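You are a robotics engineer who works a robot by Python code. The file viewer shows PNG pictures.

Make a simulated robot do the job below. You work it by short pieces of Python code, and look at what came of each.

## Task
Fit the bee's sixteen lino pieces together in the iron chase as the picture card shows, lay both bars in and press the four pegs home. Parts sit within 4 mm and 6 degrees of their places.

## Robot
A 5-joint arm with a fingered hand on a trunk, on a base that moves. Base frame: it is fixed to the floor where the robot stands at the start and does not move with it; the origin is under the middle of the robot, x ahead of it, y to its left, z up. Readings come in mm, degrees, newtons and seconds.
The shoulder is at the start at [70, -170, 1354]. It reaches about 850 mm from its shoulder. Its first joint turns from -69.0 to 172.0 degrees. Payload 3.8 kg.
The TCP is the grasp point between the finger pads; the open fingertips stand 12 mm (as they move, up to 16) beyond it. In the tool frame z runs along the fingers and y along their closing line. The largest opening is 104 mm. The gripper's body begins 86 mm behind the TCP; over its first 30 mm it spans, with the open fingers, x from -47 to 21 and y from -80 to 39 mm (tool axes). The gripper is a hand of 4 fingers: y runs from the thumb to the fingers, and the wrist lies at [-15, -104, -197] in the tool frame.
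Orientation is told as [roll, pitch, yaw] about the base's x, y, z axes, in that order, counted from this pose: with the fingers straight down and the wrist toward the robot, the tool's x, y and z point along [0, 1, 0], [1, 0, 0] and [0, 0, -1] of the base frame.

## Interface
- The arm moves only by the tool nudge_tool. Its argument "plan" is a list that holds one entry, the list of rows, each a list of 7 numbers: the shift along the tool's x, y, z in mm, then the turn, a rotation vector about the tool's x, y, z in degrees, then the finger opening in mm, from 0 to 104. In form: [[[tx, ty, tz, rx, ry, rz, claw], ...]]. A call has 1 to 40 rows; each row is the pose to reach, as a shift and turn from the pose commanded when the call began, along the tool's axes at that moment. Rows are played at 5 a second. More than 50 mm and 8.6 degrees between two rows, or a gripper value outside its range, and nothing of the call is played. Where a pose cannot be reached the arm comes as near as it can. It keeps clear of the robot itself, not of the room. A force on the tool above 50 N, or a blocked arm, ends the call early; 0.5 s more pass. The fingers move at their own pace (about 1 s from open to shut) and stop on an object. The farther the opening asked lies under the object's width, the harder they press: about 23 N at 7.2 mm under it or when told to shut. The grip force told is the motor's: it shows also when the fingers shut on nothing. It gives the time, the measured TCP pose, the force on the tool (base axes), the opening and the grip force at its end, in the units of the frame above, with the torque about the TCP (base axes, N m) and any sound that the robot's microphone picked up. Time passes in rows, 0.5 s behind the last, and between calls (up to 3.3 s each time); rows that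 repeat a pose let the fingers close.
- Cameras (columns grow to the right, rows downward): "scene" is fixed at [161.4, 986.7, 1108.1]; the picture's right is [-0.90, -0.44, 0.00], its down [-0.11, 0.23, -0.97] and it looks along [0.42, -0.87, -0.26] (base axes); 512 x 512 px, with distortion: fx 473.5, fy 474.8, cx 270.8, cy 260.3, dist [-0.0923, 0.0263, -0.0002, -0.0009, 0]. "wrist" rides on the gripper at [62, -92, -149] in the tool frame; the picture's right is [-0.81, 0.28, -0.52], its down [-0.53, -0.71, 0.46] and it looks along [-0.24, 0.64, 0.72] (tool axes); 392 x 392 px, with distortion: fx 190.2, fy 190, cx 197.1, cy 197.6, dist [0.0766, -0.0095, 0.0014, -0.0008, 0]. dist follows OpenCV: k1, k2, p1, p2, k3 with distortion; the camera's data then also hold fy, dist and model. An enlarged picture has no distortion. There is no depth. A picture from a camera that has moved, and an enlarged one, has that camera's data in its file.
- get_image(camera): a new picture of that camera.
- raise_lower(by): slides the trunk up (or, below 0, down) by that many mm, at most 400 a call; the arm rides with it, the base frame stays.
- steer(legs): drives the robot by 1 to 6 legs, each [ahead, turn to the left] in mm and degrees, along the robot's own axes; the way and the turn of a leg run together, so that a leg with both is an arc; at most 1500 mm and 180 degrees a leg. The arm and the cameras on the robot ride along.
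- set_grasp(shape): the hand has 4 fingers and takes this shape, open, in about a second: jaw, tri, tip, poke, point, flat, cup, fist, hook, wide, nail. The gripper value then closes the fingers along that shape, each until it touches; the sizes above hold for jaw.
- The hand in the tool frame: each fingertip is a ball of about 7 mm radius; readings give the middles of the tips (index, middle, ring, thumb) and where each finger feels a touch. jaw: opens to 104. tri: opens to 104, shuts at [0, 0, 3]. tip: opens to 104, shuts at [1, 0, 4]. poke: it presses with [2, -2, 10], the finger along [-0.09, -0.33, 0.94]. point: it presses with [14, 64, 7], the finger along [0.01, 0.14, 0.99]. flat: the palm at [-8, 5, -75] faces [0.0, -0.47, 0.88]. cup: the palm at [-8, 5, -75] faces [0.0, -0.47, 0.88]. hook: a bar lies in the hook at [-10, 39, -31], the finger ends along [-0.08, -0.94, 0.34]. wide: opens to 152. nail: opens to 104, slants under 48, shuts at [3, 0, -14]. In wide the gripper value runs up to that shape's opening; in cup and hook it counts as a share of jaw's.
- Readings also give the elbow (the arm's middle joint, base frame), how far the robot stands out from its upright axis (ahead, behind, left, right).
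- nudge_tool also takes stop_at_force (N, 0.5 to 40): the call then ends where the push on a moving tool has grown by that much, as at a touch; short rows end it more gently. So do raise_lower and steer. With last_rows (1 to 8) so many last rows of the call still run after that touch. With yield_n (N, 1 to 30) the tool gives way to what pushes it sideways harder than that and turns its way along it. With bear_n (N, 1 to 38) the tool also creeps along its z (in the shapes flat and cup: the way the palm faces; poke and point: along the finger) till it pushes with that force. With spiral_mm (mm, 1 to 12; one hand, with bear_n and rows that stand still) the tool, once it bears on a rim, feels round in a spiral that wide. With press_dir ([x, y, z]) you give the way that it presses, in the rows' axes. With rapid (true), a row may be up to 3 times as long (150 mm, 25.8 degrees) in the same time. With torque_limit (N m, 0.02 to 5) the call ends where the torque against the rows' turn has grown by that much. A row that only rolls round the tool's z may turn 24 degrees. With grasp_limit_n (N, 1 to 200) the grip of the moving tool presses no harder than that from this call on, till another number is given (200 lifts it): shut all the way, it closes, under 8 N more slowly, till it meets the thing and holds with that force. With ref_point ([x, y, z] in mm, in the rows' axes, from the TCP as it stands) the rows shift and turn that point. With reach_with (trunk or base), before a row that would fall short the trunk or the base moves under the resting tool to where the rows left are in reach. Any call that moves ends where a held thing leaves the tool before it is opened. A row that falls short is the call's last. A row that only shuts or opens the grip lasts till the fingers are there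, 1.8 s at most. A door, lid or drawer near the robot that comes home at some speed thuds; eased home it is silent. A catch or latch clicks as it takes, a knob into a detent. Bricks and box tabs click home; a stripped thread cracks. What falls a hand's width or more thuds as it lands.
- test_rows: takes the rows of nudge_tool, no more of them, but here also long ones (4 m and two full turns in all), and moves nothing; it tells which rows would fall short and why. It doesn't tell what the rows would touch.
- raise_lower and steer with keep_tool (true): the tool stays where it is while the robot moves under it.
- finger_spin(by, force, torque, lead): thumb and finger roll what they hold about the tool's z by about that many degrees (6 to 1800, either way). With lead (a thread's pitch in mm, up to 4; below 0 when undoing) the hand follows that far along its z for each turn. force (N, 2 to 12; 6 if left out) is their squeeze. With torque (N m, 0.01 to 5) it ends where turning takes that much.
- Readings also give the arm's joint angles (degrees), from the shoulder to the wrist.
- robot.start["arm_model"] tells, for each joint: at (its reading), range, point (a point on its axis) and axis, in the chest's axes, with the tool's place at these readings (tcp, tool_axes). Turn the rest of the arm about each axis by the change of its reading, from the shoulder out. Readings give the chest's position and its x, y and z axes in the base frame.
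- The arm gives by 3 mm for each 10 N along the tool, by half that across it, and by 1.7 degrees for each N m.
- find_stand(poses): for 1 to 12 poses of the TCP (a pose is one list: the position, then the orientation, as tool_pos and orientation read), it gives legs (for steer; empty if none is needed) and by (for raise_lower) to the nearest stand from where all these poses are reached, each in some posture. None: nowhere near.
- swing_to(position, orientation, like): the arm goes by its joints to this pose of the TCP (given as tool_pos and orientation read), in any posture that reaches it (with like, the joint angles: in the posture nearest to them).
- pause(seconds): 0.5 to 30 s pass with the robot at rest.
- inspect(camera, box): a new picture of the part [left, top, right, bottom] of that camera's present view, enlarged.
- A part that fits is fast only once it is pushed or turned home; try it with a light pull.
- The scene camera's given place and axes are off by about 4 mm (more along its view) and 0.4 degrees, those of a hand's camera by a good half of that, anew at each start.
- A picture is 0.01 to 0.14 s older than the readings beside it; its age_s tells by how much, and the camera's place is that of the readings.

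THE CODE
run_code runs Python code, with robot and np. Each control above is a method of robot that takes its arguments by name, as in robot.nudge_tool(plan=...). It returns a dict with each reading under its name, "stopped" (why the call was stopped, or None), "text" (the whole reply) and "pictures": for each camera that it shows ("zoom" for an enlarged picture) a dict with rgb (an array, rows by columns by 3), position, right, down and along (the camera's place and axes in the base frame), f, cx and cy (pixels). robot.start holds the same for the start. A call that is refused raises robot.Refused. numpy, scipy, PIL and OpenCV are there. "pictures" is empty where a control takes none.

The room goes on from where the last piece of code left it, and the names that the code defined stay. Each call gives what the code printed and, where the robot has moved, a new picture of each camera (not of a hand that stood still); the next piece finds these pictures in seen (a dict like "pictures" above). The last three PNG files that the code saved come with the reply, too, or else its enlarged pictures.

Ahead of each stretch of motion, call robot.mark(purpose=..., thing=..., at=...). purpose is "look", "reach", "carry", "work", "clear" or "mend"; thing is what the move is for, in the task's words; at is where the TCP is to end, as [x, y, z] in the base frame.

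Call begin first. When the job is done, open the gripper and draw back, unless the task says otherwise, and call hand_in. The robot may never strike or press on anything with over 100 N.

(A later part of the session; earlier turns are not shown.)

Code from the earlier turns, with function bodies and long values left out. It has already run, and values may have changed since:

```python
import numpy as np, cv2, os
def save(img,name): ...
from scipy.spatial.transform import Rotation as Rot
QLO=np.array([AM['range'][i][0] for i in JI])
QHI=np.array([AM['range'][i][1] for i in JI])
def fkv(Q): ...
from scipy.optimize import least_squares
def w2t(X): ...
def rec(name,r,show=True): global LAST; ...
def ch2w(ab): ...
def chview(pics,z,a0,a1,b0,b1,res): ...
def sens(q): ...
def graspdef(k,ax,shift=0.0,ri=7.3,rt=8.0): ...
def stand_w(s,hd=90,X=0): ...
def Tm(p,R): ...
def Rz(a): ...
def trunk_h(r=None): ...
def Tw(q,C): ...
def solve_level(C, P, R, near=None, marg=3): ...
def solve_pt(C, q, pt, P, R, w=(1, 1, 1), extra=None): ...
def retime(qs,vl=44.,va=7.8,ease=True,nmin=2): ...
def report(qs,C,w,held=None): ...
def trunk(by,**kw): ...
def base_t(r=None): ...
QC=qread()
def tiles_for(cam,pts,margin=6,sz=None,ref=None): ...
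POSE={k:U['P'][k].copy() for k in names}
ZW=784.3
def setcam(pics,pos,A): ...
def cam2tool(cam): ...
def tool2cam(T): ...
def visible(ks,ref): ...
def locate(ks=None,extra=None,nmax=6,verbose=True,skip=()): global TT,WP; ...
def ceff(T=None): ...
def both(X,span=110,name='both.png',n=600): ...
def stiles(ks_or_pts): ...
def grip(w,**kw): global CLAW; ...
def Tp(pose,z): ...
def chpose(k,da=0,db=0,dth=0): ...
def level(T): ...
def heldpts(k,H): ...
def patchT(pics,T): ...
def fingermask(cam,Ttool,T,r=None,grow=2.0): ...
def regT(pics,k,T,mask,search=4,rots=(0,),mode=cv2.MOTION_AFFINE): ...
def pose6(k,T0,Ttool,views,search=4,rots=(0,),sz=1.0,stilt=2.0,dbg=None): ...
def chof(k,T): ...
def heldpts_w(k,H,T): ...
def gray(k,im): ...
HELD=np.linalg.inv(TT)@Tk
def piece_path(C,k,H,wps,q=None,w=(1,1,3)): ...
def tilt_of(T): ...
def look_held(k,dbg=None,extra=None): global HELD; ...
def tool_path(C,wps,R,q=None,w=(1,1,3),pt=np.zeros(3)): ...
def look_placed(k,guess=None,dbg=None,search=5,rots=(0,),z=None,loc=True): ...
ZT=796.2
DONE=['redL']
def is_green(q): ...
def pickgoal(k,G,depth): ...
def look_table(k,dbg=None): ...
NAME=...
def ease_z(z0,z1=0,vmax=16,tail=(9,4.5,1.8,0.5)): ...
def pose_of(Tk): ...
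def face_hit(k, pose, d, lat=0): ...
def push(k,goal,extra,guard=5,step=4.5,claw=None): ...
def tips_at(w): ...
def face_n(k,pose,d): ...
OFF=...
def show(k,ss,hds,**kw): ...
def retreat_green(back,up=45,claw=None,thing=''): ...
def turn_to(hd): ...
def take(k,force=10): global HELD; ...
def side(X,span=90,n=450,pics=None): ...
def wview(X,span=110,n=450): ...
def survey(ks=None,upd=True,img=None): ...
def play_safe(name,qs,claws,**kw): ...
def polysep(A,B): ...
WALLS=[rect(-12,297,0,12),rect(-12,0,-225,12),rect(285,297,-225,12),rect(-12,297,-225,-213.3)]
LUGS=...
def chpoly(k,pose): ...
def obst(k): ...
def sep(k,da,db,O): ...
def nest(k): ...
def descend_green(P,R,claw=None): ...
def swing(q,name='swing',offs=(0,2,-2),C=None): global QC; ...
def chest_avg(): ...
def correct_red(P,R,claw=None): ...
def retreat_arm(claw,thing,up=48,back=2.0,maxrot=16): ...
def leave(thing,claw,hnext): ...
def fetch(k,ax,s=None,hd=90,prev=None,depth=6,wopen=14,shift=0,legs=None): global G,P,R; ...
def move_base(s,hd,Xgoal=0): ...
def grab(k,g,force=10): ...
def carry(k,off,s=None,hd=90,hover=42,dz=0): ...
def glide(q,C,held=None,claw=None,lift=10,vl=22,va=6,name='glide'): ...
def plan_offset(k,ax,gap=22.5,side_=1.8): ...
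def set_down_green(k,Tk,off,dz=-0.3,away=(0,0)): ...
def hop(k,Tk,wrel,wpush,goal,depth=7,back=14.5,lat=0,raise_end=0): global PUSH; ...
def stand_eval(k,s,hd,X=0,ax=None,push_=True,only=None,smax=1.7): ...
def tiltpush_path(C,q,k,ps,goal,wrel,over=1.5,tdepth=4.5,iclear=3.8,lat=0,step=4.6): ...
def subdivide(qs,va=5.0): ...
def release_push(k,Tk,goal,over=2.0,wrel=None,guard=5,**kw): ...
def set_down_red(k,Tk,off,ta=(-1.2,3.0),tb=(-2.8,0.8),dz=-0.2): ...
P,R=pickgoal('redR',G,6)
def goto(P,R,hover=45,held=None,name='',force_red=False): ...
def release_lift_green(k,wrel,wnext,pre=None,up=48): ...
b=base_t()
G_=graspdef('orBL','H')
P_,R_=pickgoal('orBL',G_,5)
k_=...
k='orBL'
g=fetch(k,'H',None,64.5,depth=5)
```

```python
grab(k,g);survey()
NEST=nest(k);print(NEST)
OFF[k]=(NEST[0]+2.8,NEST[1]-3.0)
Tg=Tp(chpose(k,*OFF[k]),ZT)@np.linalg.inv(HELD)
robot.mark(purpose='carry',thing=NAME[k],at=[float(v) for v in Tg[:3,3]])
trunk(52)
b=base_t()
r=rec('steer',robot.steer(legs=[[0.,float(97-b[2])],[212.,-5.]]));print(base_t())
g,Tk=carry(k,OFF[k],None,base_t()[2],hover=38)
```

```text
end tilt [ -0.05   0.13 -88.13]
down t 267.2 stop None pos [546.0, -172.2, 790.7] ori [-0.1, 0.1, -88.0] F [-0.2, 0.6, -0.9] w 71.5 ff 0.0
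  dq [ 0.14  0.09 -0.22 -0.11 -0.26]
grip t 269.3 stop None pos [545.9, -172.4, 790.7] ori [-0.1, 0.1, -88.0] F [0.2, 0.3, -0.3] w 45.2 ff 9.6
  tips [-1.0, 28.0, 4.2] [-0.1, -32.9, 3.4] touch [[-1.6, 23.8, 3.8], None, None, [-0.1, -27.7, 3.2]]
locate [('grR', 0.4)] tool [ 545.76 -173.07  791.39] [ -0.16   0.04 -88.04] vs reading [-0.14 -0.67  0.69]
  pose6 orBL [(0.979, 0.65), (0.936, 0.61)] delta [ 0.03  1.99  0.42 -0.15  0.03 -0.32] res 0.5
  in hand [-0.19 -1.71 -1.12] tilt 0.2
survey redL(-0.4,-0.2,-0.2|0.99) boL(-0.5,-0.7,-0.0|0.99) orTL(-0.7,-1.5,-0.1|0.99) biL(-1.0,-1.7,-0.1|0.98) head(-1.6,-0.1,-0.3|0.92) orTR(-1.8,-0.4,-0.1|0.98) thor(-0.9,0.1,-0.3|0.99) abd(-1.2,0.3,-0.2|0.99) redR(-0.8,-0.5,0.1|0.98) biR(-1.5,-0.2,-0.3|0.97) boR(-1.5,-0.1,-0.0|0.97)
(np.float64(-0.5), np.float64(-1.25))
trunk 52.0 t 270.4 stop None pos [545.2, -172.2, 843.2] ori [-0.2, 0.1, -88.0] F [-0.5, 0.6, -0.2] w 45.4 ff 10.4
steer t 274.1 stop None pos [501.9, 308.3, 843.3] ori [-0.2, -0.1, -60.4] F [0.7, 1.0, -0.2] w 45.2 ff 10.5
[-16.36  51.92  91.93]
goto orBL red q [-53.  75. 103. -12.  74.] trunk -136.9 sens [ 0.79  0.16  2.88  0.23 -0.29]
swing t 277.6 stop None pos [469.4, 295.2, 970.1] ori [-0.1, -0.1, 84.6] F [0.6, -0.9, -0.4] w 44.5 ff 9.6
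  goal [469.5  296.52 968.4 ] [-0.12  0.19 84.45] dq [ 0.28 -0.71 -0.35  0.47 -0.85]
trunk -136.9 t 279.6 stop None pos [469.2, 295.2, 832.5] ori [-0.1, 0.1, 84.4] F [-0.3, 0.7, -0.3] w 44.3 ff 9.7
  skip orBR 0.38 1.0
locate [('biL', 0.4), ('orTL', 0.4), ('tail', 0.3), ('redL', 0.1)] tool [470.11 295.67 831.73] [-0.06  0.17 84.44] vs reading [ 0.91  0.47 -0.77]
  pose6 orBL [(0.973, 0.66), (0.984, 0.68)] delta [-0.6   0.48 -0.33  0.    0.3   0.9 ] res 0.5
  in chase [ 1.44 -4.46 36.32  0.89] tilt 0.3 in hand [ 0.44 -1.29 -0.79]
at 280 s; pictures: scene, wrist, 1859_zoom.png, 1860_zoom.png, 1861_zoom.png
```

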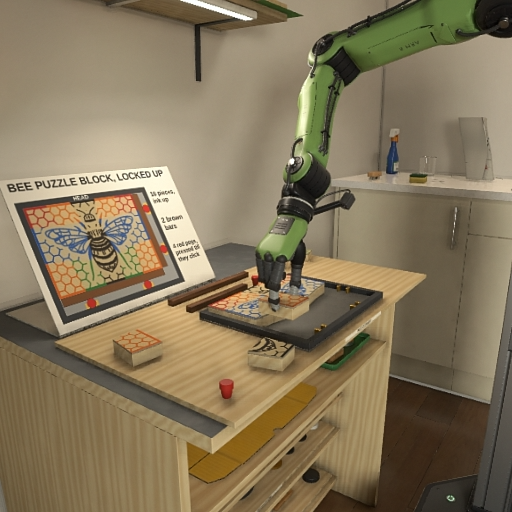

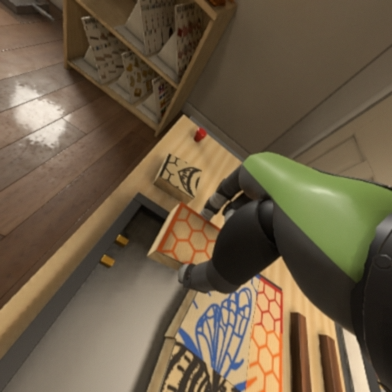

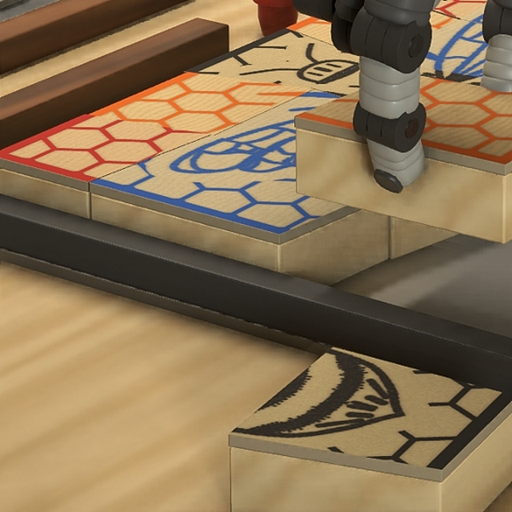

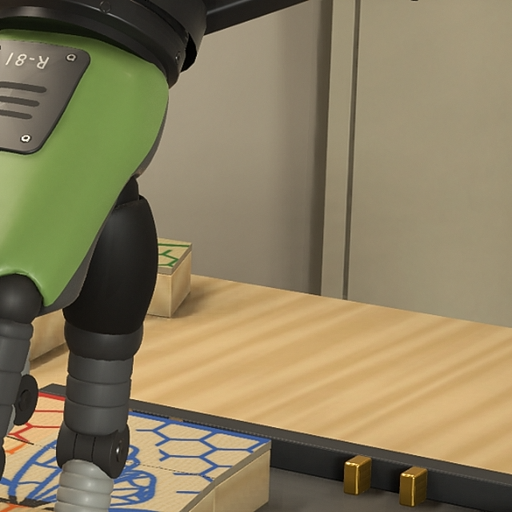

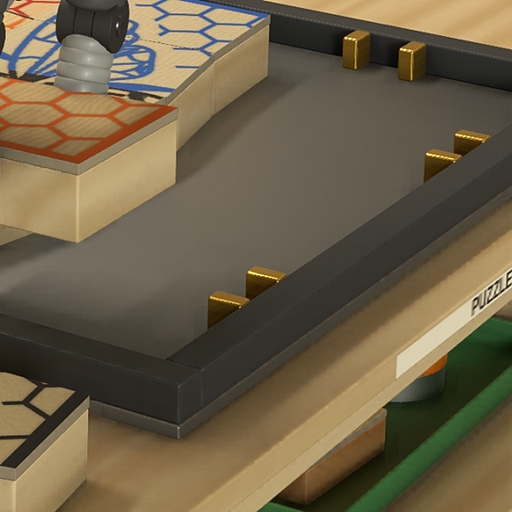

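```python
Tk=set_down_red(k,Tk,OFF[k],dz=1.3)
C=ceff();c=chof(k,Tk);goalab=np.array([NEST[0]+0.0,NEST[1]+0.6])
wps=[(*(c[:2]+(goalab-c[:2])*s),1.2,c[3]*(1-s)) for s in (.4,.75,1)]
qs=piece_path(C,k,HELD,wps)
print([round(float(tilt_of(Tw(q_,C)@HELD)),1) for q_ in qs])
r=play_safe('slide',qs,0,stop_at_force=4)
Tk=look_held(k)
```

```text
clearance 1.3
trunk -35.0 t 282.2 stop None pos [471.7, 296.1, 798.8] ori [-0.1, 0.1, 84.4] F [0.7, 0.4, -0.6] w 44.4 ff 10.1
locate [('biL', 0.6), ('orTL', 0.3), ('tail', 0.3), ('redL', 0.2)] tool [470.02 295.13 797.87] [-0.08  0.09 84.47] vs reading [-1.68 -0.97 -0.93]
  pose6 orBL [(0.97, 0.66), (0.987, 0.68)] delta [-0.42  0.04 -0.03  0.11  0.3  -0.93] res 0.5
  in chase [ 2.02 -4.88  2.44 -0.01] tilt 0.7 in hand [ 0.86 -1.29 -0.77]
[0.6, 0.7, 0.8]
slide t 283.2 stop None pos [474.9, 296.5, 797.6] ori [-0.8, -0.6, 84.4] F [0.0, 0.0, 1.1] w 44.4 ff 9.3
  dq [-0.24  0.61  0.11 -0.23  0.74]
locate [('biL', 1.5), ('orTL', 0.8), ('tail', 0.5), ('redL', 0.2)] tool [473.85 296.26 796.53] [-0.85 -0.52 84.48] vs reading [-1.05 -0.24 -1.07]
  pose6 orBL [(0.97, 0.66), (0.987, 0.68)] delta [-0.14 -0.02  0.07 -0.01  0.05 -0.18] res 0.6
  in chase [ 0.37 -1.41  1.14 -0.18] tilt 0.7 in hand [ 0.99 -1.33 -0.84]
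at 283 s; pictures: scene, wrist, 1898_zoom.png, 1900_zoom.png, 1901_zoom.png
```

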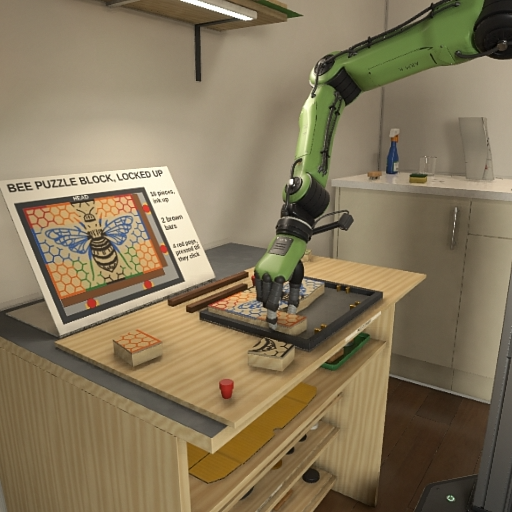

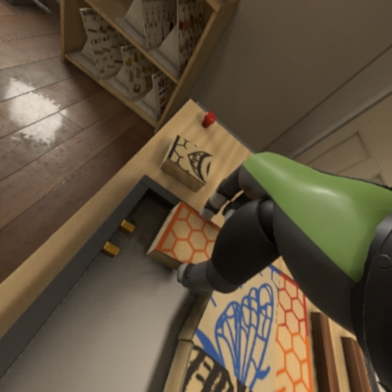

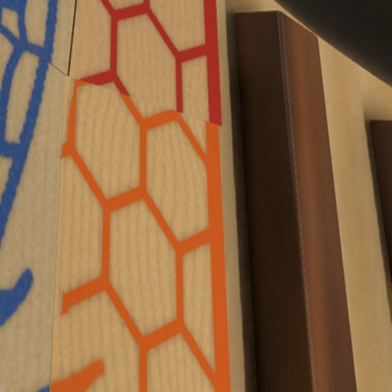

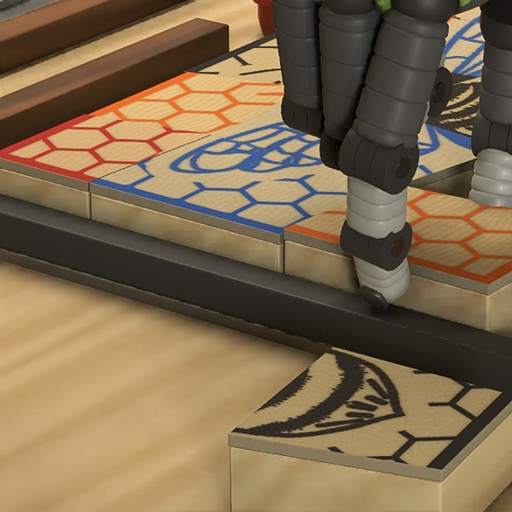

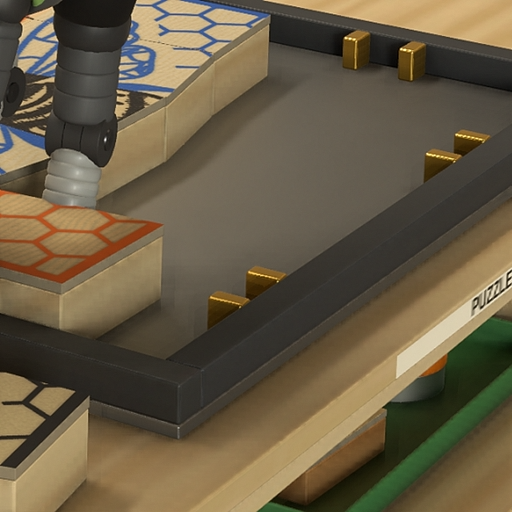

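```python
robot.mark(purpose='clear',thing=NAME[k],at=[float(v) for v in TT[:3,3]+[0,0,45]])
grip(73);trunk(45);DONE.append(k)
Tk=look_placed(k,pose_of(Tk))
k='grL';g=fetch(k,'V',None,base_t()[2],depth=5)
grab(k,g);survey()
NEST,OFF[k]=plan_offset(k,'V',gap=19.5)
```

```text
grip t 284.7 stop None pos [475.1, 297.0, 797.8] ori [-0.8, -0.7, 84.4] F [-0.7, 0.1, 0.1] w 74.8 ff 0.0
  tips [0.3, 43.6, 3.7] [-0.6, -44.8, 3.0] touch None
trunk 45.0 t 285.9 stop None pos [475.6, 297.2, 842.0] ori [-0.8, -0.7, 84.4] F [0.6, 0.1, 0.1] w 74.8 ff 0.0
  skip orBR 0.18 1.0
locate [('biL', 1.4), ('orTL', 0.8), ('tail', 0.6), ('redL', 0.2)] tool [474.06 296.74 841.27] [-0.88 -0.56 84.37] vs reading [-1.54 -0.46 -0.73]
  pose6 orBL [(0.999, 0.92), (0.993, 1.0)] delta [ 0.09 -0.1   0.03 -0.03 -0.07 -0.46] res 0.9
  placed orBL [ 0.45 -1.31  0.03 -0.63] tilt 0.1
goto grL red q [-50.  55.  13.  72.  60.] trunk -38.6 sens [-0.77 -1.74 -3.43  6.67 -3.28]
rows 23 lowest [829.0, 827.0, 827.0, 827.0, 829.0, 830.0, 832.0, 833.0, 835.0, 837.0, 839.0, 841.0, 843.0, 844.0, 846.0, 848.0, 849.0, 849.0, 850.0, 850.0, 850.0, 849.0, 849.0] card 116.0 tilt 12.0 elbow X,z max 483.0 1275.0
  scan [ 2  1  0  0  0  0  4  4 21]
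glide t 291.0 stop None pos [652.0, -86.3, 859.6] ori [0.0, -0.3, 76.8] F [0.3, -0.4, -0.4] w 74.8 ff 0.0
  dq [ 0.23 -0.28 -0.29  0.32 -0.44]
trunk -38.6 t 292.1 stop None pos [651.3, -86.4, 820.8] ori [0.0, -0.2, 76.9] F [0.3, 0.7, -0.2] w 74.8 ff 0.1
locate [('grR', 0.3), ('grL', 0.7), ('redR', 0.8), ('boR', 0.7), ('orTR', 0.6), ('biR', 0.4)] tool [651.7  -86.7  821.33] [-0.01 -0.24 76.71] vs reading [ 0.4  -0.3   0.53]
  to go [  1.33   1.44 -30.04] yaw -0.2
trunk -30.0 t 294.4 stop None pos [650.9, -85.6, 791.3] ori [-0.1, -0.2, 76.8] F [-0.5, -0.1, 0.3] w 74.8 ff 0.0
grip t 296.1 stop None pos [650.5, -85.7, 791.2] ori [-0.1, -0.2, 76.8] F [-0.6, -0.3, 0.2] w 52.6 ff 9.9
  tips [1.1, 33.3, 3.6] [0.0, -36.0, 2.9] touch [[0.1, 28.2, 3.7], None, None, [0.5, -31.0, 3.5]]
locate [('redR', 0.5), ('boR', 0.6), ('orTR', 0.5), ('biR', 0.2), ('head', 0.6), ('thor', 0.6)] tool [651.46 -85.95 790.71] [-0.11 -0.19 76.66] vs reading [ 0.96 -0.25 -0.49]
  pose6 grL [(0.998, 0.7), (0.901, 0.8)] delta [-0.9  -2.1   0.31 -0.24  0.21  0.25] res 1.4
  in hand [-0.97 -0.78 -1.69] tilt 0.3
survey redL(-0.4,-0.2,-0.1|0.99) boL(-0.5,-0.7,-0.0|0.99) orTL(-0.7,-1.4,-0.2|0.99) biL(-0.9,-1.2,-0.2|0.99) head(-1.6,-0.1,-0.3|0.92) orTR(-1.8,-0.4,-0.1|0.98) thor(-0.9,0.1,-0.3|0.99) abd(-1.2,0.3,-0.2|0.99) redR(-0.8,-0.5,0.1|0.98) biR(-1.5,-0.2,-0.3|0.97) boR(-1.5,-0.1,-0.0|0.97) orBL(0.4,-1.2,-0.7|0.99)
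  nest (0.25, -1.0) set-down (3.9, -20.8) to walls/lugs 2.3
at 296 s; pictures: scene, wrist, 1966_zoom.png, 1967_zoom.png, 1968_zoom.png
```

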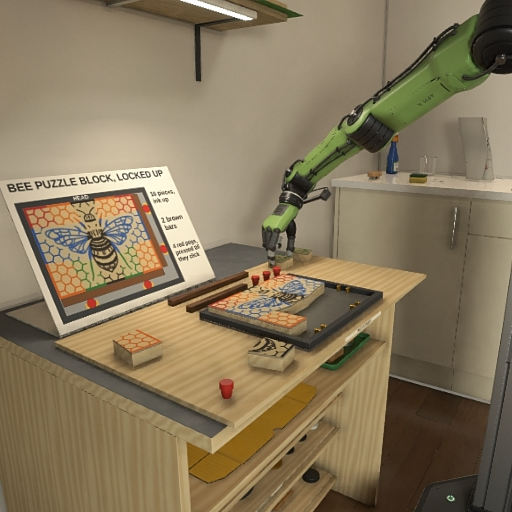

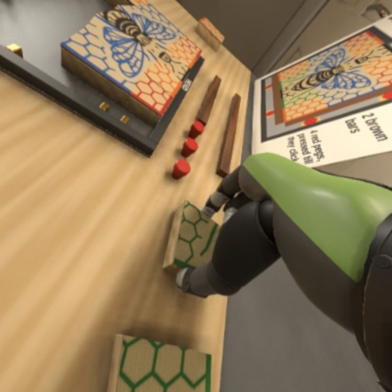

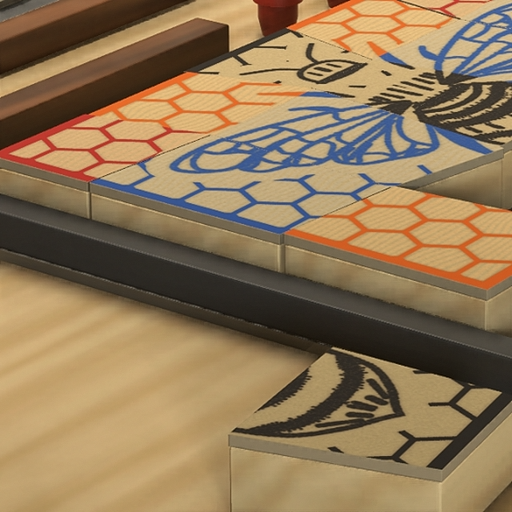

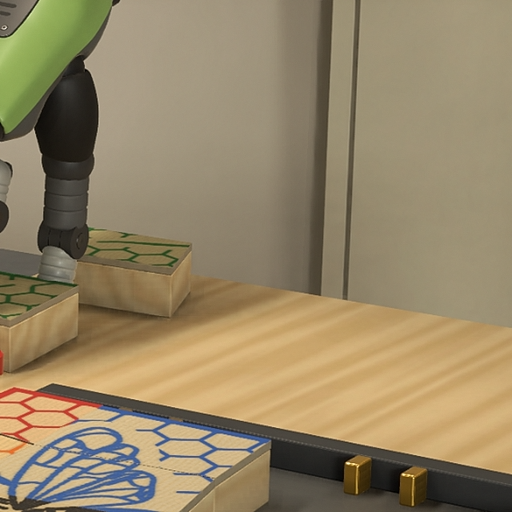

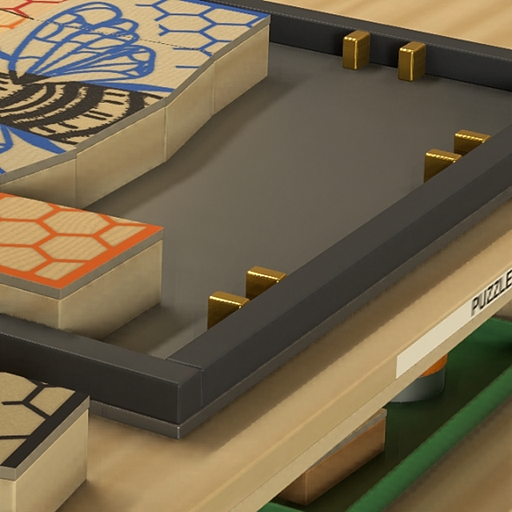

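```python
g,Tk=carry(k,OFF[k],None,base_t()[2],hover=45)
def overlay(pics,z,B,polys,gain=1.3):
    im=np.clip(chview(pics,z,*B)*gain,0,255).astype(np.uint8).copy()
    for P_ in polys: cv2.polylines(im,[np.round(np.c_[(P_[:,0]-B[0])*B[4],(B[3]-P_[:,1])*B[4]]*16).astype(np.int32)],True,(0,255,255),1,cv2.LINE_AA,4)
    return im
def chpts(B,z,n=6): return np.c_[ch2w([[a,b_] for a in np.linspace(B[0],B[1],n) for b_ in np.linspace(B[2],B[3],n)]),np.full(n*n,z)]
def wtiles(pts): return setcam(tiles_for('wrist',pts,margin=5),*tool2cam(TT))
B=(-15,125,-230,-170,9)
save(np.concatenate([overlay(stiles(chpts(B,ZW)),ZW,B,WALLS+LUGS),overlay(wtiles(chpts(B,ZW)),ZW,B,WALLS+LUGS)],0),'lug.png')
```

```text
goto grL green q [-28.  39. 117. -99. 113.] trunk 21.7 sens [  0.34   1.35 -12.6    1.69  -0.85]
trunk 52.9 t 297.4 stop None pos [651.2, -86.5, 843.2] ori [0.0, -0.2, 76.9] F [0.6, -0.7, -0.4] w 52.2 ff 9.9
rows 30 lowest [822.0, 821.0, 819.0, 816.0, 812.0, 808.0, 804.0, 800.0, 796.0, 793.0, 790.0, 789.0, 788.0, 789.0, 792.0, 797.0, 801.0, 808.0, 814.0, 819.0, 823.0, 827.0, 830.0, 833.0, 836.0, 839.0, 841.0, 844.0, 846.0, 847.0] card 34.0 tilt 27.0 elbow X,z max 485.0 1268.0
Traceback (most recent call last):
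  File "code92", line 2, in <module>
    g,Tk=carry(k,OFF[k],None,base_t()[2],hover=45)
         ~~~~~^^^^^^^^^^^^^^^^^^^^^^^^^^^^^^^^^^^^
  File "code67", line 9, in carry
    g=goto(Tg[:3,3],Tg[:3,:3],hover,held=heldpts(k,HELD),name=k)
  File "code81", line 25, in goto
    if not ok: assert glide(cand(hover),Cz(pre),held)
                      ~~~~~^^^^^^^^^^^^^^^^^^^^^^^^^^
  File "code68", line 5, in glide
    assert min(clearance(Tw(q_,C),w,held)[0] for q_ in qs)>ZT+5
           ^^^^^^^^^^^^^^^^^^^^^^^^^^^^^^^^^^^^^^^^^^^^^^^^^^^^
AssertionError
at 297 s; pictures: scene, wrist
```

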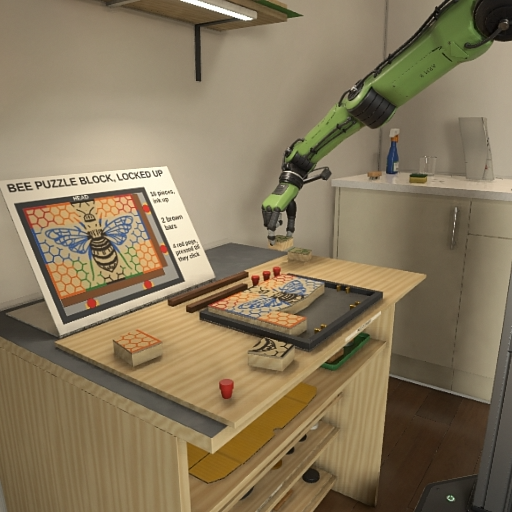

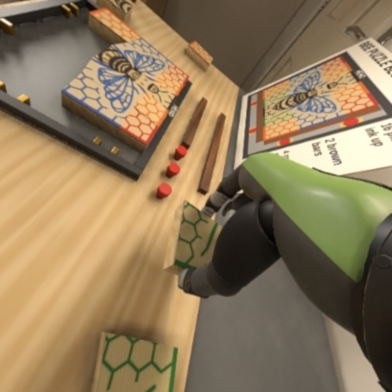

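```python
def free_path(qa,qb,C,lift=0,n=14):
    Ta,Tb=Tw(qa,C),Tw(qb,C);u=np.linspace(0,1,n+1)[1:-1]
    pr=Ta[:3,3]+u[:,None]*(Tb[:3,3]-Ta[:3,3]);pr[:,2]+=lift*np.sin(np.pi*u)**0.7
    def f(x):
        Q=np.r_[[qa],x.reshape(-1,5),[qb]];p,R,_=fkv(Q[1:-1]);p=p@C[:3,:3].T+C[:3,3];R=C[:3,:3]@R
        tl=np.hypot(R[:,0,2],R[:,1,2]);need=np.minimum(pr[:,2],ZT+50)+tl*45
        return np.r_[np.diff(Q,axis=0).ravel(),np.diff(Q,2,axis=0).ravel()*2,((p-pr)*[.08,.08,.12]).ravel(),np.minimum(0,p[:,2]-need)*1.5,R[:,:2,2].ravel()*57*0.3]
    lo,hi=np.tile(QLO+2,n-1),np.tile(QHI-2,n-1);best=None
    for bump in ([0,0,0,0,0],[-15,20,25,0,10],[-10,10,35,-10,0]):
        x0=(qa+u[:,None]*(qb-qa)+np.sin(np.pi*u)[:,None]*np.array(bump)).ravel()
        s=least_squares(f,np.clip(x0,lo+.1,hi-.1),bounds=(lo,hi),max_nfev=60)
        if best is None or s.cost<best.cost: best=s
    return np.r_[[qa],best.x.reshape(-1,5),[qb]]
Tg=Tp(chpose(k,*OFF[k]),ZT)@np.linalg.inv(HELD)
C=chest_avg();q,dh=solve_level(C,Tg[:3,3],Tg[:3,:3]);print(q,dh)
C2=C.copy();C2[2,3]+=dh
qh=solve_pt(C2,q,np.zeros(3),Tg[:3,3]+[0,0,40],Tg[:3,:3],(1,1,3))
qs=retime(free_path(QC,qh,C,lift=10),vl=22,va=6);report(qs,C,52,heldpts(k,HELD));print(qs[::3].round())
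```

```text
[-28.11  39.28 117.01 -99.29 112.93] -31.301418803798306
rows 34 lowest [823.0, 824.0, 825.0, 826.0, 826.0, 826.0, 826.0, 826.0, 826.0, 826.0, 826.0, 826.0, 825.0, 825.0, 825.0, 824.0, 824.0, 824.0, 824.0, 825.0, 825.0, 825.0, 825.0, 826.0, 826.0, 826.0, 827.0, 827.0, 829.0, 831.0, 833.0, 838.0, 841.0, 843.0] card 76.0 tilt 8.0 elbow X,z max 486.0 1268.0
[[ -51.   55.   15.   71.   61.]
 [ -55.   61.   26.   61.   69.]
 [ -57.   67.   36.   51.   76.]
 [ -58.   73.   45.   41.   82.]
 [ -57.   77.   54.   30.   87.]
 [ -55.   80.   65.   17.   92.]
 [ -53.   81.   78.   -2.   97.]
 [ -49.   78.   93.  -27.  102.]
 [ -44.   70.  106.  -52.  106.]
 [ -40.   60.  114.  -73.  109.]
 [ -34.   50.  120.  -93.  112.]
 [ -29.   43.  124. -107.  114.]]
at 297 s; pictures: none, as the robot has not moved
```

```python
print(glide(qh,C,heldpts(k,HELD)))
trunk(dh)
Tk=look_held(k)
def overlay(pics,z,B,polys,gain=1.3):
    im=np.clip(chview(pics,z,*B)*gain,0,255).astype(np.uint8).copy()
    for P_ in polys: cv2.polylines(im,[np.round(np.c_[(P_[:,0]-B[0])*B[4],(B[3]-P_[:,1])*B[4]]*16).astype(np.int32)],True,(0,255,255),1,cv2.LINE_AA,4)
    return im
def chpts(B,z,n=6): return np.c_[ch2w([[a,b_] for a in np.linspace(B[0],B[1],n) for b_ in np.linspace(B[2],B[3],n)]),np.full(n*n,z)]
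def wtiles(pts): return setcam(tiles_for('wrist',pts,margin=5),*tool2cam(TT))
B=(-15,125,-230,-170,9)
save(np.concatenate([overlay(stiles(chpts(B,ZW)),ZW,B,WALLS+LUGS),overlay(wtiles(chpts(B,ZW)),ZW,B,WALLS+LUGS)],0),'lug.png')
```

```text
rows 34 lowest [823.0, 824.0, 825.0, 826.0, 826.0, 826.0, 826.0, 826.0, 826.0, 826.0, 826.0, 826.0, 825.0, 825.0, 825.0, 824.0, 824.0, 824.0, 824.0, 825.0, 825.0, 825.0, 825.0, 826.0, 826.0, 826.0, 827.0, 827.0, 829.0, 831.0, 833.0, 838.0, 841.0, 843.0] card 76.0 tilt 8.0 elbow X,z max 486.0 1268.0
  scan [12  5  0  0  0  0  0  3 19]
glide t 304.6 stop None pos [444.1, 247.9, 866.4] ori [0.0, -3.5, -13.9] F [0.6, -0.1, -0.4] w 52.3 ff 10.2
  dq [ 0.31 -0.2  -0.37  0.12 -0.23]
True
trunk -31.3 t 305.6 stop None pos [442.2, 248.4, 834.7] ori [0.1, -3.5, -13.9] F [-0.9, 0.0, -0.5] w 52.3 ff 10.4
  skip biL 0.89 0.9
locate [('orBL', 0.4), ('boL', 0.2), ('redL', 0.2)] tool [443.72 248.44 834.44] [  0.06  -3.61 -13.92] vs reading [ 1.52  0.04 -0.26]
  pose6 grL [(0.997, 0.7), (0.985, 0.86)] delta [-0.05  0.16 -0.27  0.01 -0.41  0.36] res 0.4
  in chase [  1.68 -21.31  39.62   0.38] tilt 3.6 in hand [-0.83 -0.88 -1.43]
at 306 s; pictures: scene, wrist, lug.png
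```

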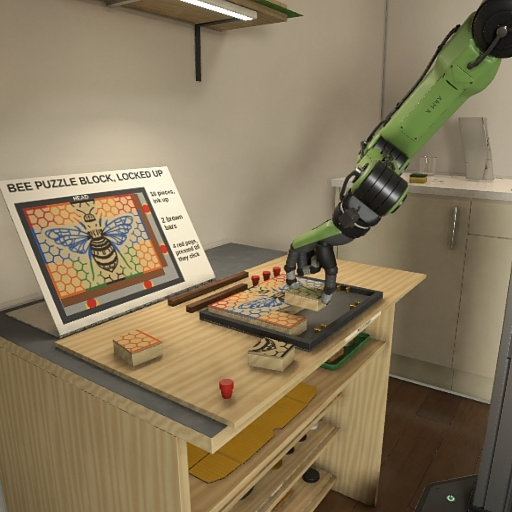

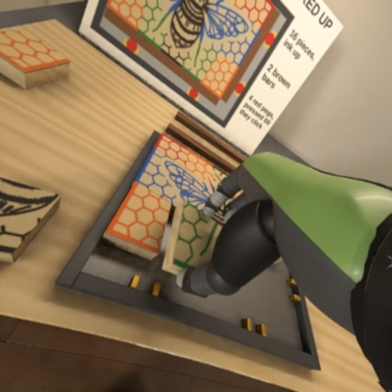

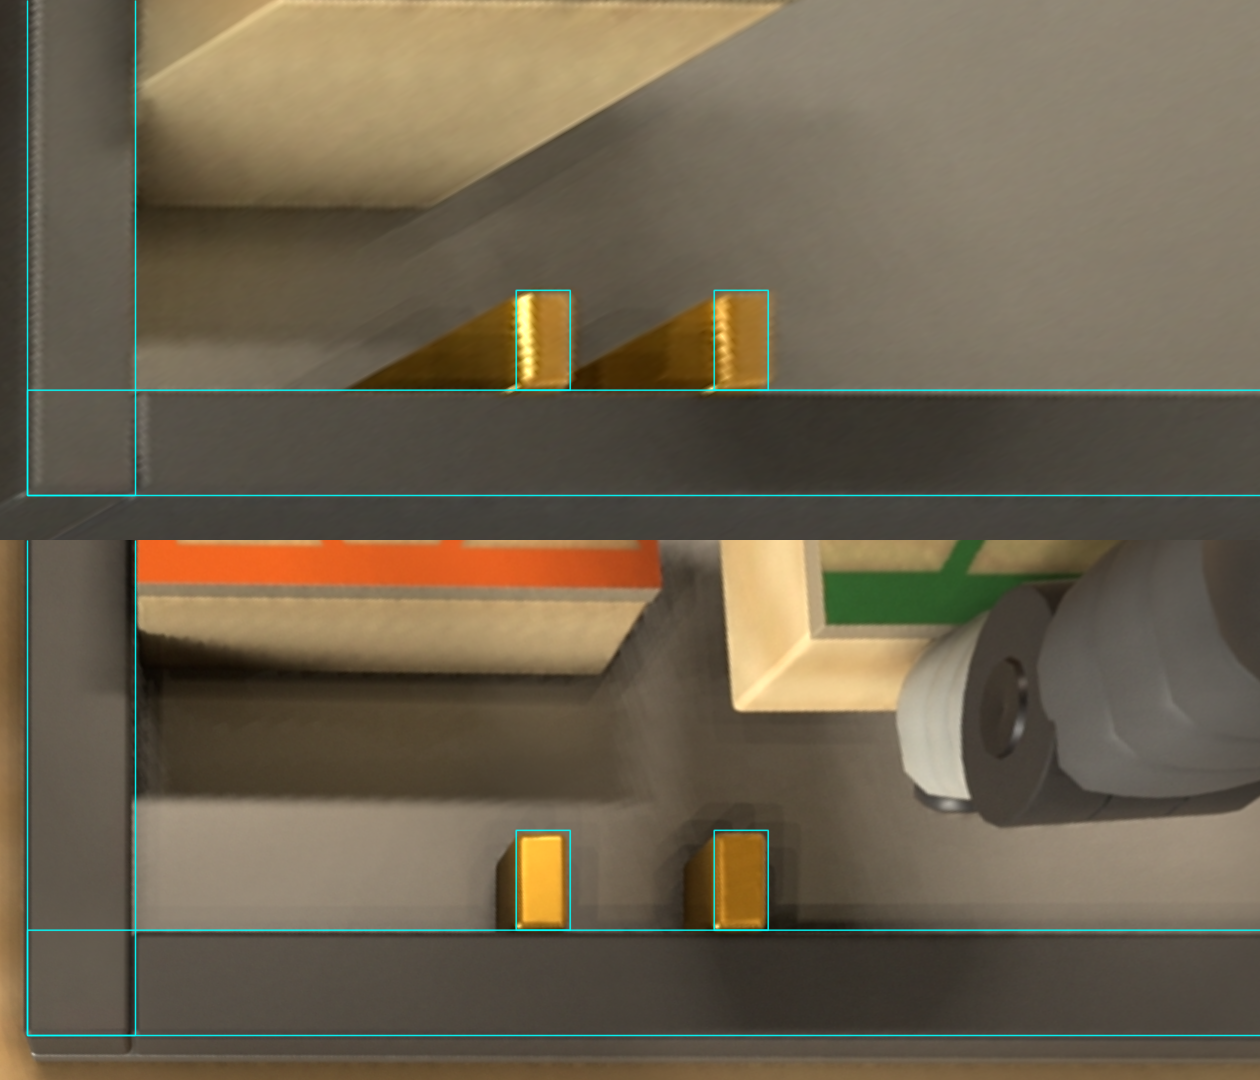

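```python
OFF[k]=(4.2,-20.6)
Tk=set_down_green(k,Tk,OFF[k],dz=0.0,away=(1.2,0.5))
goal=chpose(k,NEST[0]-0.6,NEST[1])
C=ceff();print(QC)
hop(k,Tk,62,62,goal,depth=3.5,back=13.5)
Tk=look_placed(k,pose_of(Tk))
_=both(TT[:3,3]+TT[:3,1]*35,span=110)
```

```text
tilts [3.2, 2.2, 1.2, 0.9, 0.6, 0.5, 0.5]
down t 307.2 stop None pos [444.4, 245.3, 796.4] ori [-0.3, -0.5, -14.3] F [0.2, 0.2, 0.9] w 52.3 ff 9.6
  dq [ 0.05  0.07  0.17 -0.31 -0.02]
locate [('orBL', 0.5), ('boL', 0.1), ('biL', 0.2), ('redL', 0.3)] tool [443.7  245.78 794.92] [ -0.33  -0.54 -14.35] vs reading [-0.7   0.48 -1.48]
  pose6 grL [(0.997, 0.7), (0.987, 0.85)] delta [ 0.1   0.03  0.08  0.07  0.14 -0.09] res 0.4
  in chase [  4.26 -20.76   0.23  -0.16] tilt 0.3 in hand [-0.78 -0.78 -1.51]
[-28.1  39.3 117.  -99.7 113.2]
  tilts [0.6, 0.9, 1.6, 0.7, 1.5, 4.3, 6.7, 7.9, 8.1, 8.3]
  thumb ends at [  82.76 -288.7 ] bottom above wall 12.6
hop t 310.2 stop None pos [363.1, 250.2, 803.4] ori [-1.1, 8.1, -14.4] F [0.1, 0.1, 0.0] w 64.3 ff 0.1
  dq [ 0.07  0.1   0.04 -0.1  -0.04]
  tips [0.0, 38.3, 4.1] [0.1, -39.0, 2.9] None
  skip abd 0.57 1.0
locate [('tail', 0.3), ('orBL', 0.6), ('boL', 0.4), ('biL', 0.3), ('thor', 0.3)] tool [363.67 250.81 801.96] [ -1.11   8.03 -14.45] vs reading [ 0.57  0.61 -1.44]
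  pose6 grL [(0.998, 0.75), (0.989, 0.95)] delta [ 0.03  0.01  0.04  0.01 -0.1  -0.01] res 0.7
  placed grL [  4.24 -20.73   0.04  -0.16] tilt 0.1
at 310 s; pictures: scene, wrist, both.png
```

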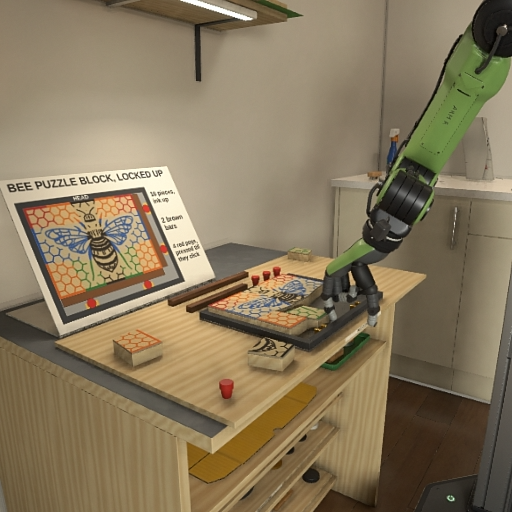

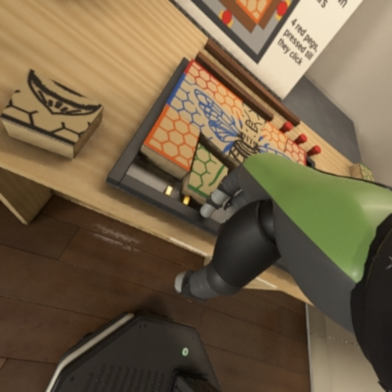

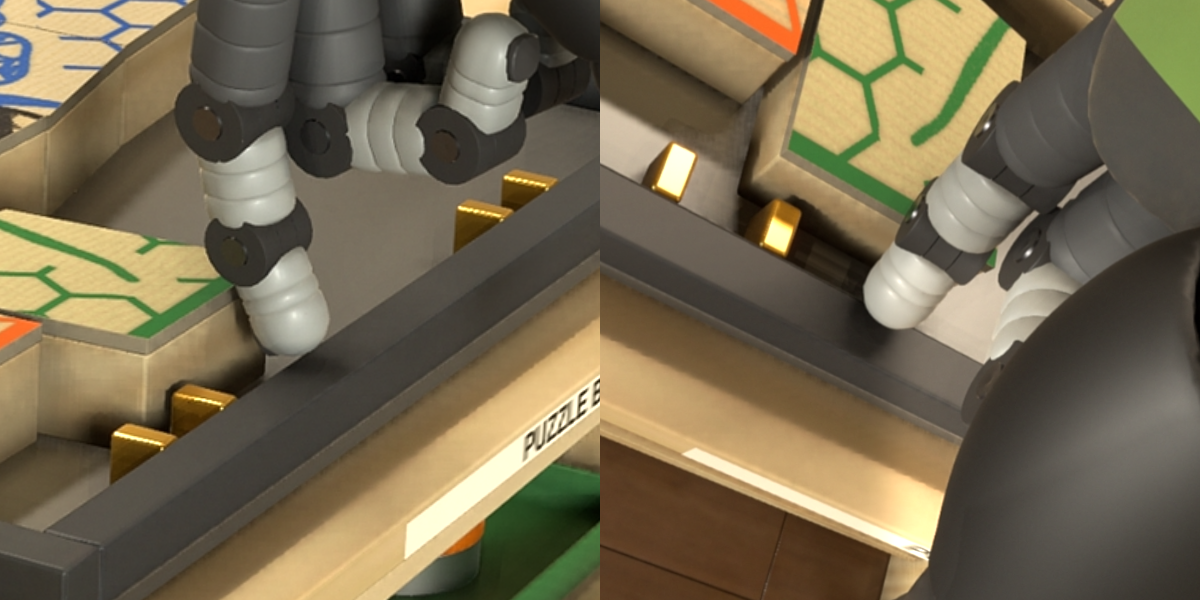

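```python
import inspect as _i
Tk=push(k,goal,4.5)
survey(img='top.png')
```

```text
push t 311.9 stop None pos [387.7, 252.0, 800.6] ori [-0.5, 5.5, -14.4] F [0.1, -0.1, 0.4] w 64.2 ff 0.1
  dq [-0.25 -0.03 -0.01  0.31  0.19]
  tips [0.5, 37.0, 4.2] [0.1, -39.0, 2.9] [[1.4, 46.1, -0.9], None, None, None]
  skip thor 0.68 1.0
locate [('tail', 0.2), ('orBL', 0.8), ('boL', 0.9), ('biL', 3.3)] tool [387.74 251.47 798.82] [ -0.6    5.46 -14.46] vs reading [ 0.04 -0.53 -1.78]
  pose6 grL [(0.997, 0.69), (0.988, 0.9)] delta [-0.23 -2.01 -0.06  0.04 -0.07  2.13] res 0.9
  placed grL [ 1.68 -0.92 -0.06  2.13] tilt 0.1
survey redL(-0.4,-0.2,-0.1|0.99) boL(-0.5,-0.7,-0.0|0.99) orTL(-0.9,-0.2,0.0|0.99) biL(-0.9,-0.0,0.0|0.99) head(-1.4,-0.1,-0.3|0.92) orTR(-1.8,-0.4,-0.1|0.98) thor(-0.9,0.1,-0.3|0.99) abd(-1.2,0.3,-0.2|0.99) redR(-0.8,-0.5,0.1|0.98) biR(-1.5,-0.2,-0.3|0.97) boR(-1.4,-0.1,0.0|0.96) orBL(0.4,-1.2,-0.7|0.99) grL(1.8,-1.0,2.1|0.99)
at 312 s; pictures: scene, wrist, top.png
```

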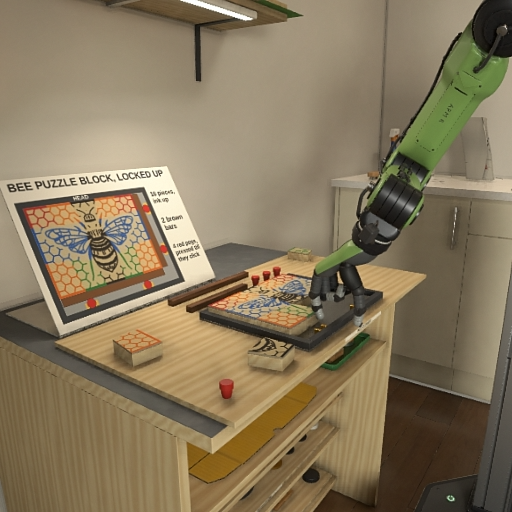

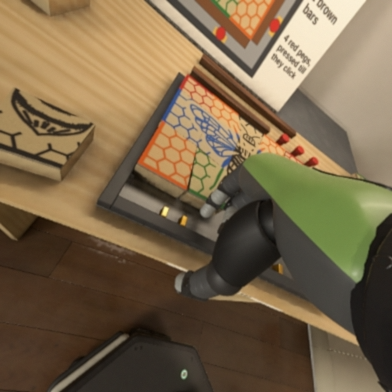

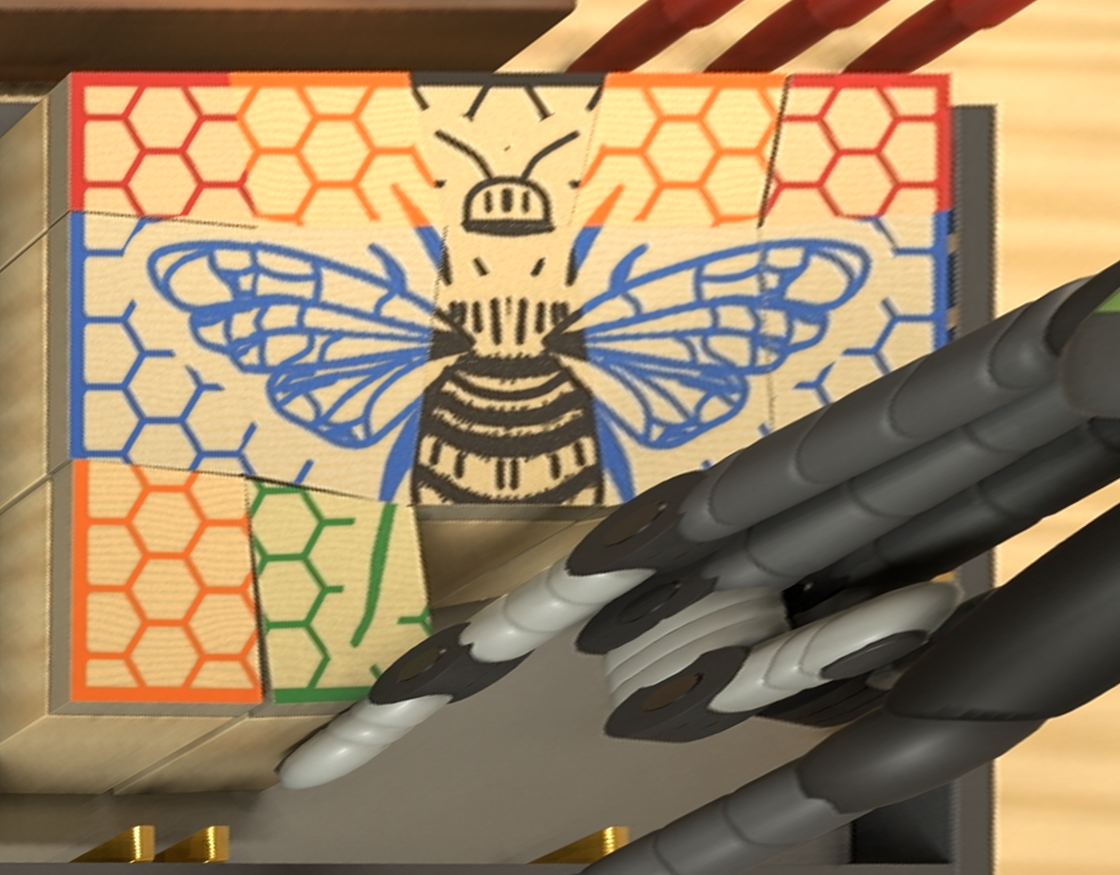

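```python
print(base_t(),trunk_h())
for kk in ['tail','grR','orBR']:
    print(kk,POSE[kk],w2t(POSE[kk][:2]) if True else '',graspdef(kk,'H'))
```

```text
[-17.81  52.1   91.93] 1292.0
tail [444.06 397.77 -90.08] [[378.6  460.51]] {'g': np.float64(180.0), 'c': array([0., 0.]), 'w': np.float64(51.82858432315636), 'pi': array([-33.21,  -0.  ]), 'pt': array([33.92,  0.  ])}
grR [ 637.46 -186.87   89.16] [[658.43 -88.03]] {'g': np.float64(174.1894283026541), 'c': array([-0.55,  0.06]), 'w': np.float64(47.17436743032255), 'pi': array([-31.28,   3.18]), 'pt': array([30.87, -3.14])}
orBR [ 644.01  471.73 -105.32] [[565.02 563.94]] {'g': np.float64(177.23622992417194), 'c': array([-0.22,  0.01]), 'w': np.float64(52.03731227967798), 'pi': array([-33.5 ,   1.62]), 'pt': array([33.76, -1.63])}
at 312 s; pictures: none, as the robot has not moved
```

```python
b=base_t()
NEST,OFF['tail']=plan_offset('tail','H')
o=stand_eval('tail',b[1],b[2],b[0],ax='H')
for kk,v in o.items():
    print(kk, v if kk!='ang' else v.round(1))
print(graspdef('tail','H'))
```

```text
nest (2.25, 0.5) set-down (24.9, -1.5) to walls/lugs 21.6
pick (array([-52.5 ,  99.71, 109.77, -15.66,  94.37]), np.float64(1202.6404505838036))
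place (array([-52.01,  48.93,  88.35,   0.12,  50.47]), np.float64(1390.134664358147))
ang [[ -2.    1.4  -2.1  -0.    0. ]
 [ -5.8   3.6  -5.6  -0.    0. ]
 [ -9.6   5.1  -8.5  -0.    0. ]
 [-12.2   5.9 -10.1  -0.    0. ]
 [-12.9   6.1 -10.5  -0.    0. ]
 [-12.9   5.7  -9.8  -0.    0. ]
 [-13.    5.3  -9.1  -0.    0. ]
 [-13.    4.8  -8.4  -0.    0. ]
 [-13.    4.7  -8.3  -0.    0. ]]
{'g': np.float64(180.0), 'c': array([0., 0.]), 'w': np.float64(51.82858432315636), 'pi': array([-33.21,  -0.  ]), 'pt': array([33.92,  0.  ])}
at 312 s; pictures: none, as the robot has not moved
```

```python
retreat_green(-TT[:2,1]*4,50,66,NAME['grL'])
k='tail'
g=fetch(k,'H',None,base_t()[2],prev=None,depth=6,wopen=14)
```

```text
retreat t 313.4 stop None pos [384.7, 252.6, 849.6] ori [0.5, 2.7, -14.2] F [0.6, 0.0, -0.3] w 68.3 ff 0.1
  dq [ 0.18  0.01 -0.32  0.1  -0.12]
goto tail red q [-52. 100. 110. -16.  95.] trunk -59.4 sens [ 0.72  0.3  -0.43 -0.41  0.14]
swing t 316.2 stop None pos [443.4, 397.3, 879.2] ori [0.1, 0.1, 90.2] F [0.6, 0.3, -0.1] w 68.0 ff 0.2
  goal [444.06 397.77 879.64] [ 0.    0.   89.92] dq [-0.12  0.12 -0.2   0.39 -0.04]
trunk -59.4 t 317.6 stop None pos [442.6, 398.3, 821.6] ori [-0.1, 0.0, 90.0] F [-0.1, -0.1, 0.1] w 68.0 ff 0.0
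locate [('tail', 0.2)] tool [444.03 398.07 820.2 ] [-0.01  0.01 90.07] vs reading [ 1.43 -0.23 -1.4 ]
  to go [  0.03  -0.3  -29.91] yaw -0.1
at 318 s; pictures: scene, wrist, 2093_zoom.png, 2094_zoom.png, 2095_zoom.png
```

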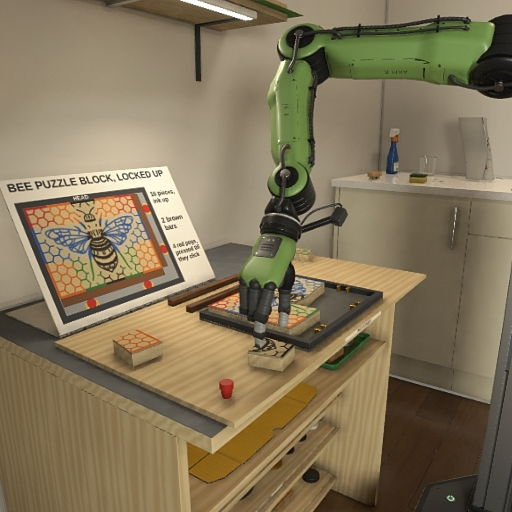

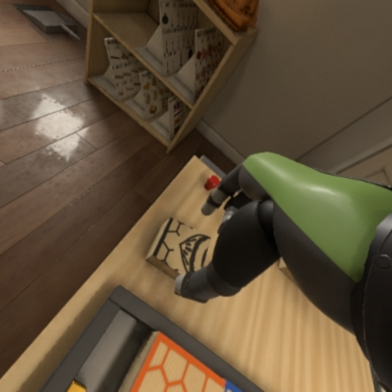

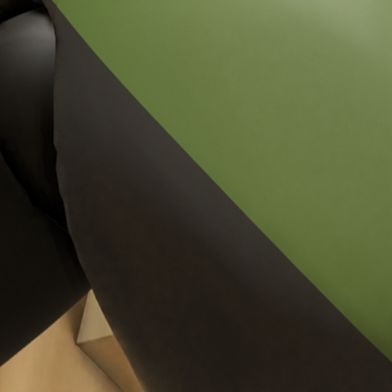

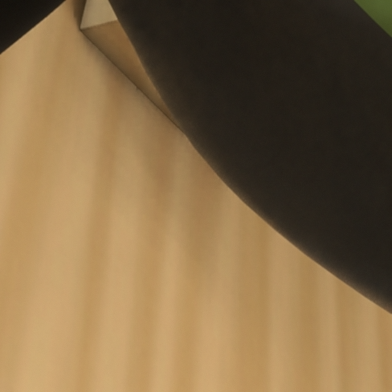

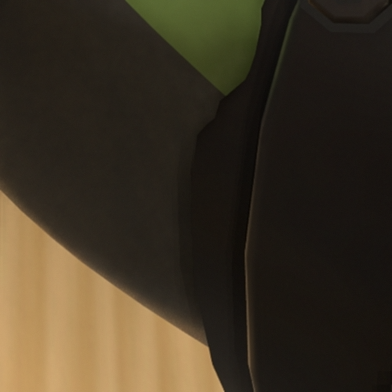

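```python
grab(k,g); survey(); NEST,OFF[k]=plan_offset(k,'H')
g,Tk=carry(k,OFF[k],None,base_t()[2],hover=38)
```

```text
trunk -29.9 t 320.0 stop None pos [445.2, 397.0, 790.1] ori [0.0, 0.1, 90.0] F [0.5, 0.0, 0.1] w 68.0 ff 0.1
grip t 321.7 stop None pos [445.3, 397.1, 790.3] ori [0.0, 0.1, 90.0] F [0.4, 0.7, 0.3] w 45.4 ff 10.1
  tips [1.3, 27.8, 3.8] [-0.1, -33.3, 3.0] touch [[0.2, 23.8, 3.8], None, None, [-0.5, -28.4, 2.1]]
  skip orBR 0.18 0.8
locate [] tool [445.05 395.77 789.22] [ 0.04  0.15 89.97] vs reading [-0.25 -1.33 -1.08]
  pose6 tail [(0.96, 0.67), (0.969, 0.6)] delta [ 0.82 -4.22 -0.43  0.28  0.12  0.32] res 0.8
  in hand [ 0.17 -2.24 -2.44] tilt 0.3
survey redL(-0.4,-0.2,0.0|0.98) boL(-0.2,-0.6,-0.5|0.45) orTL(-1.1,-0.5,0.1|0.53) biL fail head(-5.8,2.8,25.0|0.19) orTR fail thor(-14.7,20.1,69.3|0.13) abd(-1.3,0.4,0.3|0.83) redR(37.5,22.9,25.7|0.49) biR(-1.5,-0.2,-0.1|0.97) boR(-1.5,-0.1,-0.0|0.97) orBL(0.3,-1.3,-0.7|0.99) grL(1.5,-0.7,1.5|0.99)
  nest (1.75, 0.5) set-down (24.4, -1.5) to walls/lugs 21.6
goto tail red q [-52.  50.  90.  -1.  51.] trunk 221.7 sens [ 0.69 -0.12  5.45  3.68 -2.69]
trunk 221.7 t 324.8 stop None pos [445.4, 397.6, 1011.6] ori [0.0, 0.1, 90.0] F [0.5, 0.6, -0.4] w 45.5 ff 10.0
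swing t 327.2 stop None pos [449.7, 174.6, 832.1] ori [-0.2, 0.4, 81.2] F [-0.6, -0.5, -1.0] w 44.9 ff 10.1
  goal [450.5  174.93 831.75] [-0.09  0.44 81.01] dq [-0.1  -0.01 -0.15  0.24 -0.11]
locate [('boR', 0.3), ('biR', 0.2), ('grL', 0.5), ('redR', 0.2)] tool [450.29 174.12 831.55] [ 0.01  0.43 81.23] vs reading [ 0.59 -0.48 -0.55]
  pose6 tail [(0.98, 0.66), (0.981, 0.63)] delta [-0.07  0.27 -0.15  0.17  0.16 -0.75] res 1.3
  in chase [24.96 -1.68 37.66 -0.53] tilt 0.3 in hand [ 0.28 -1.98 -2.29]
at 327 s; pictures: scene, wrist, 2130_zoom.png, 2132_zoom.png, 2133_zoom.png
```

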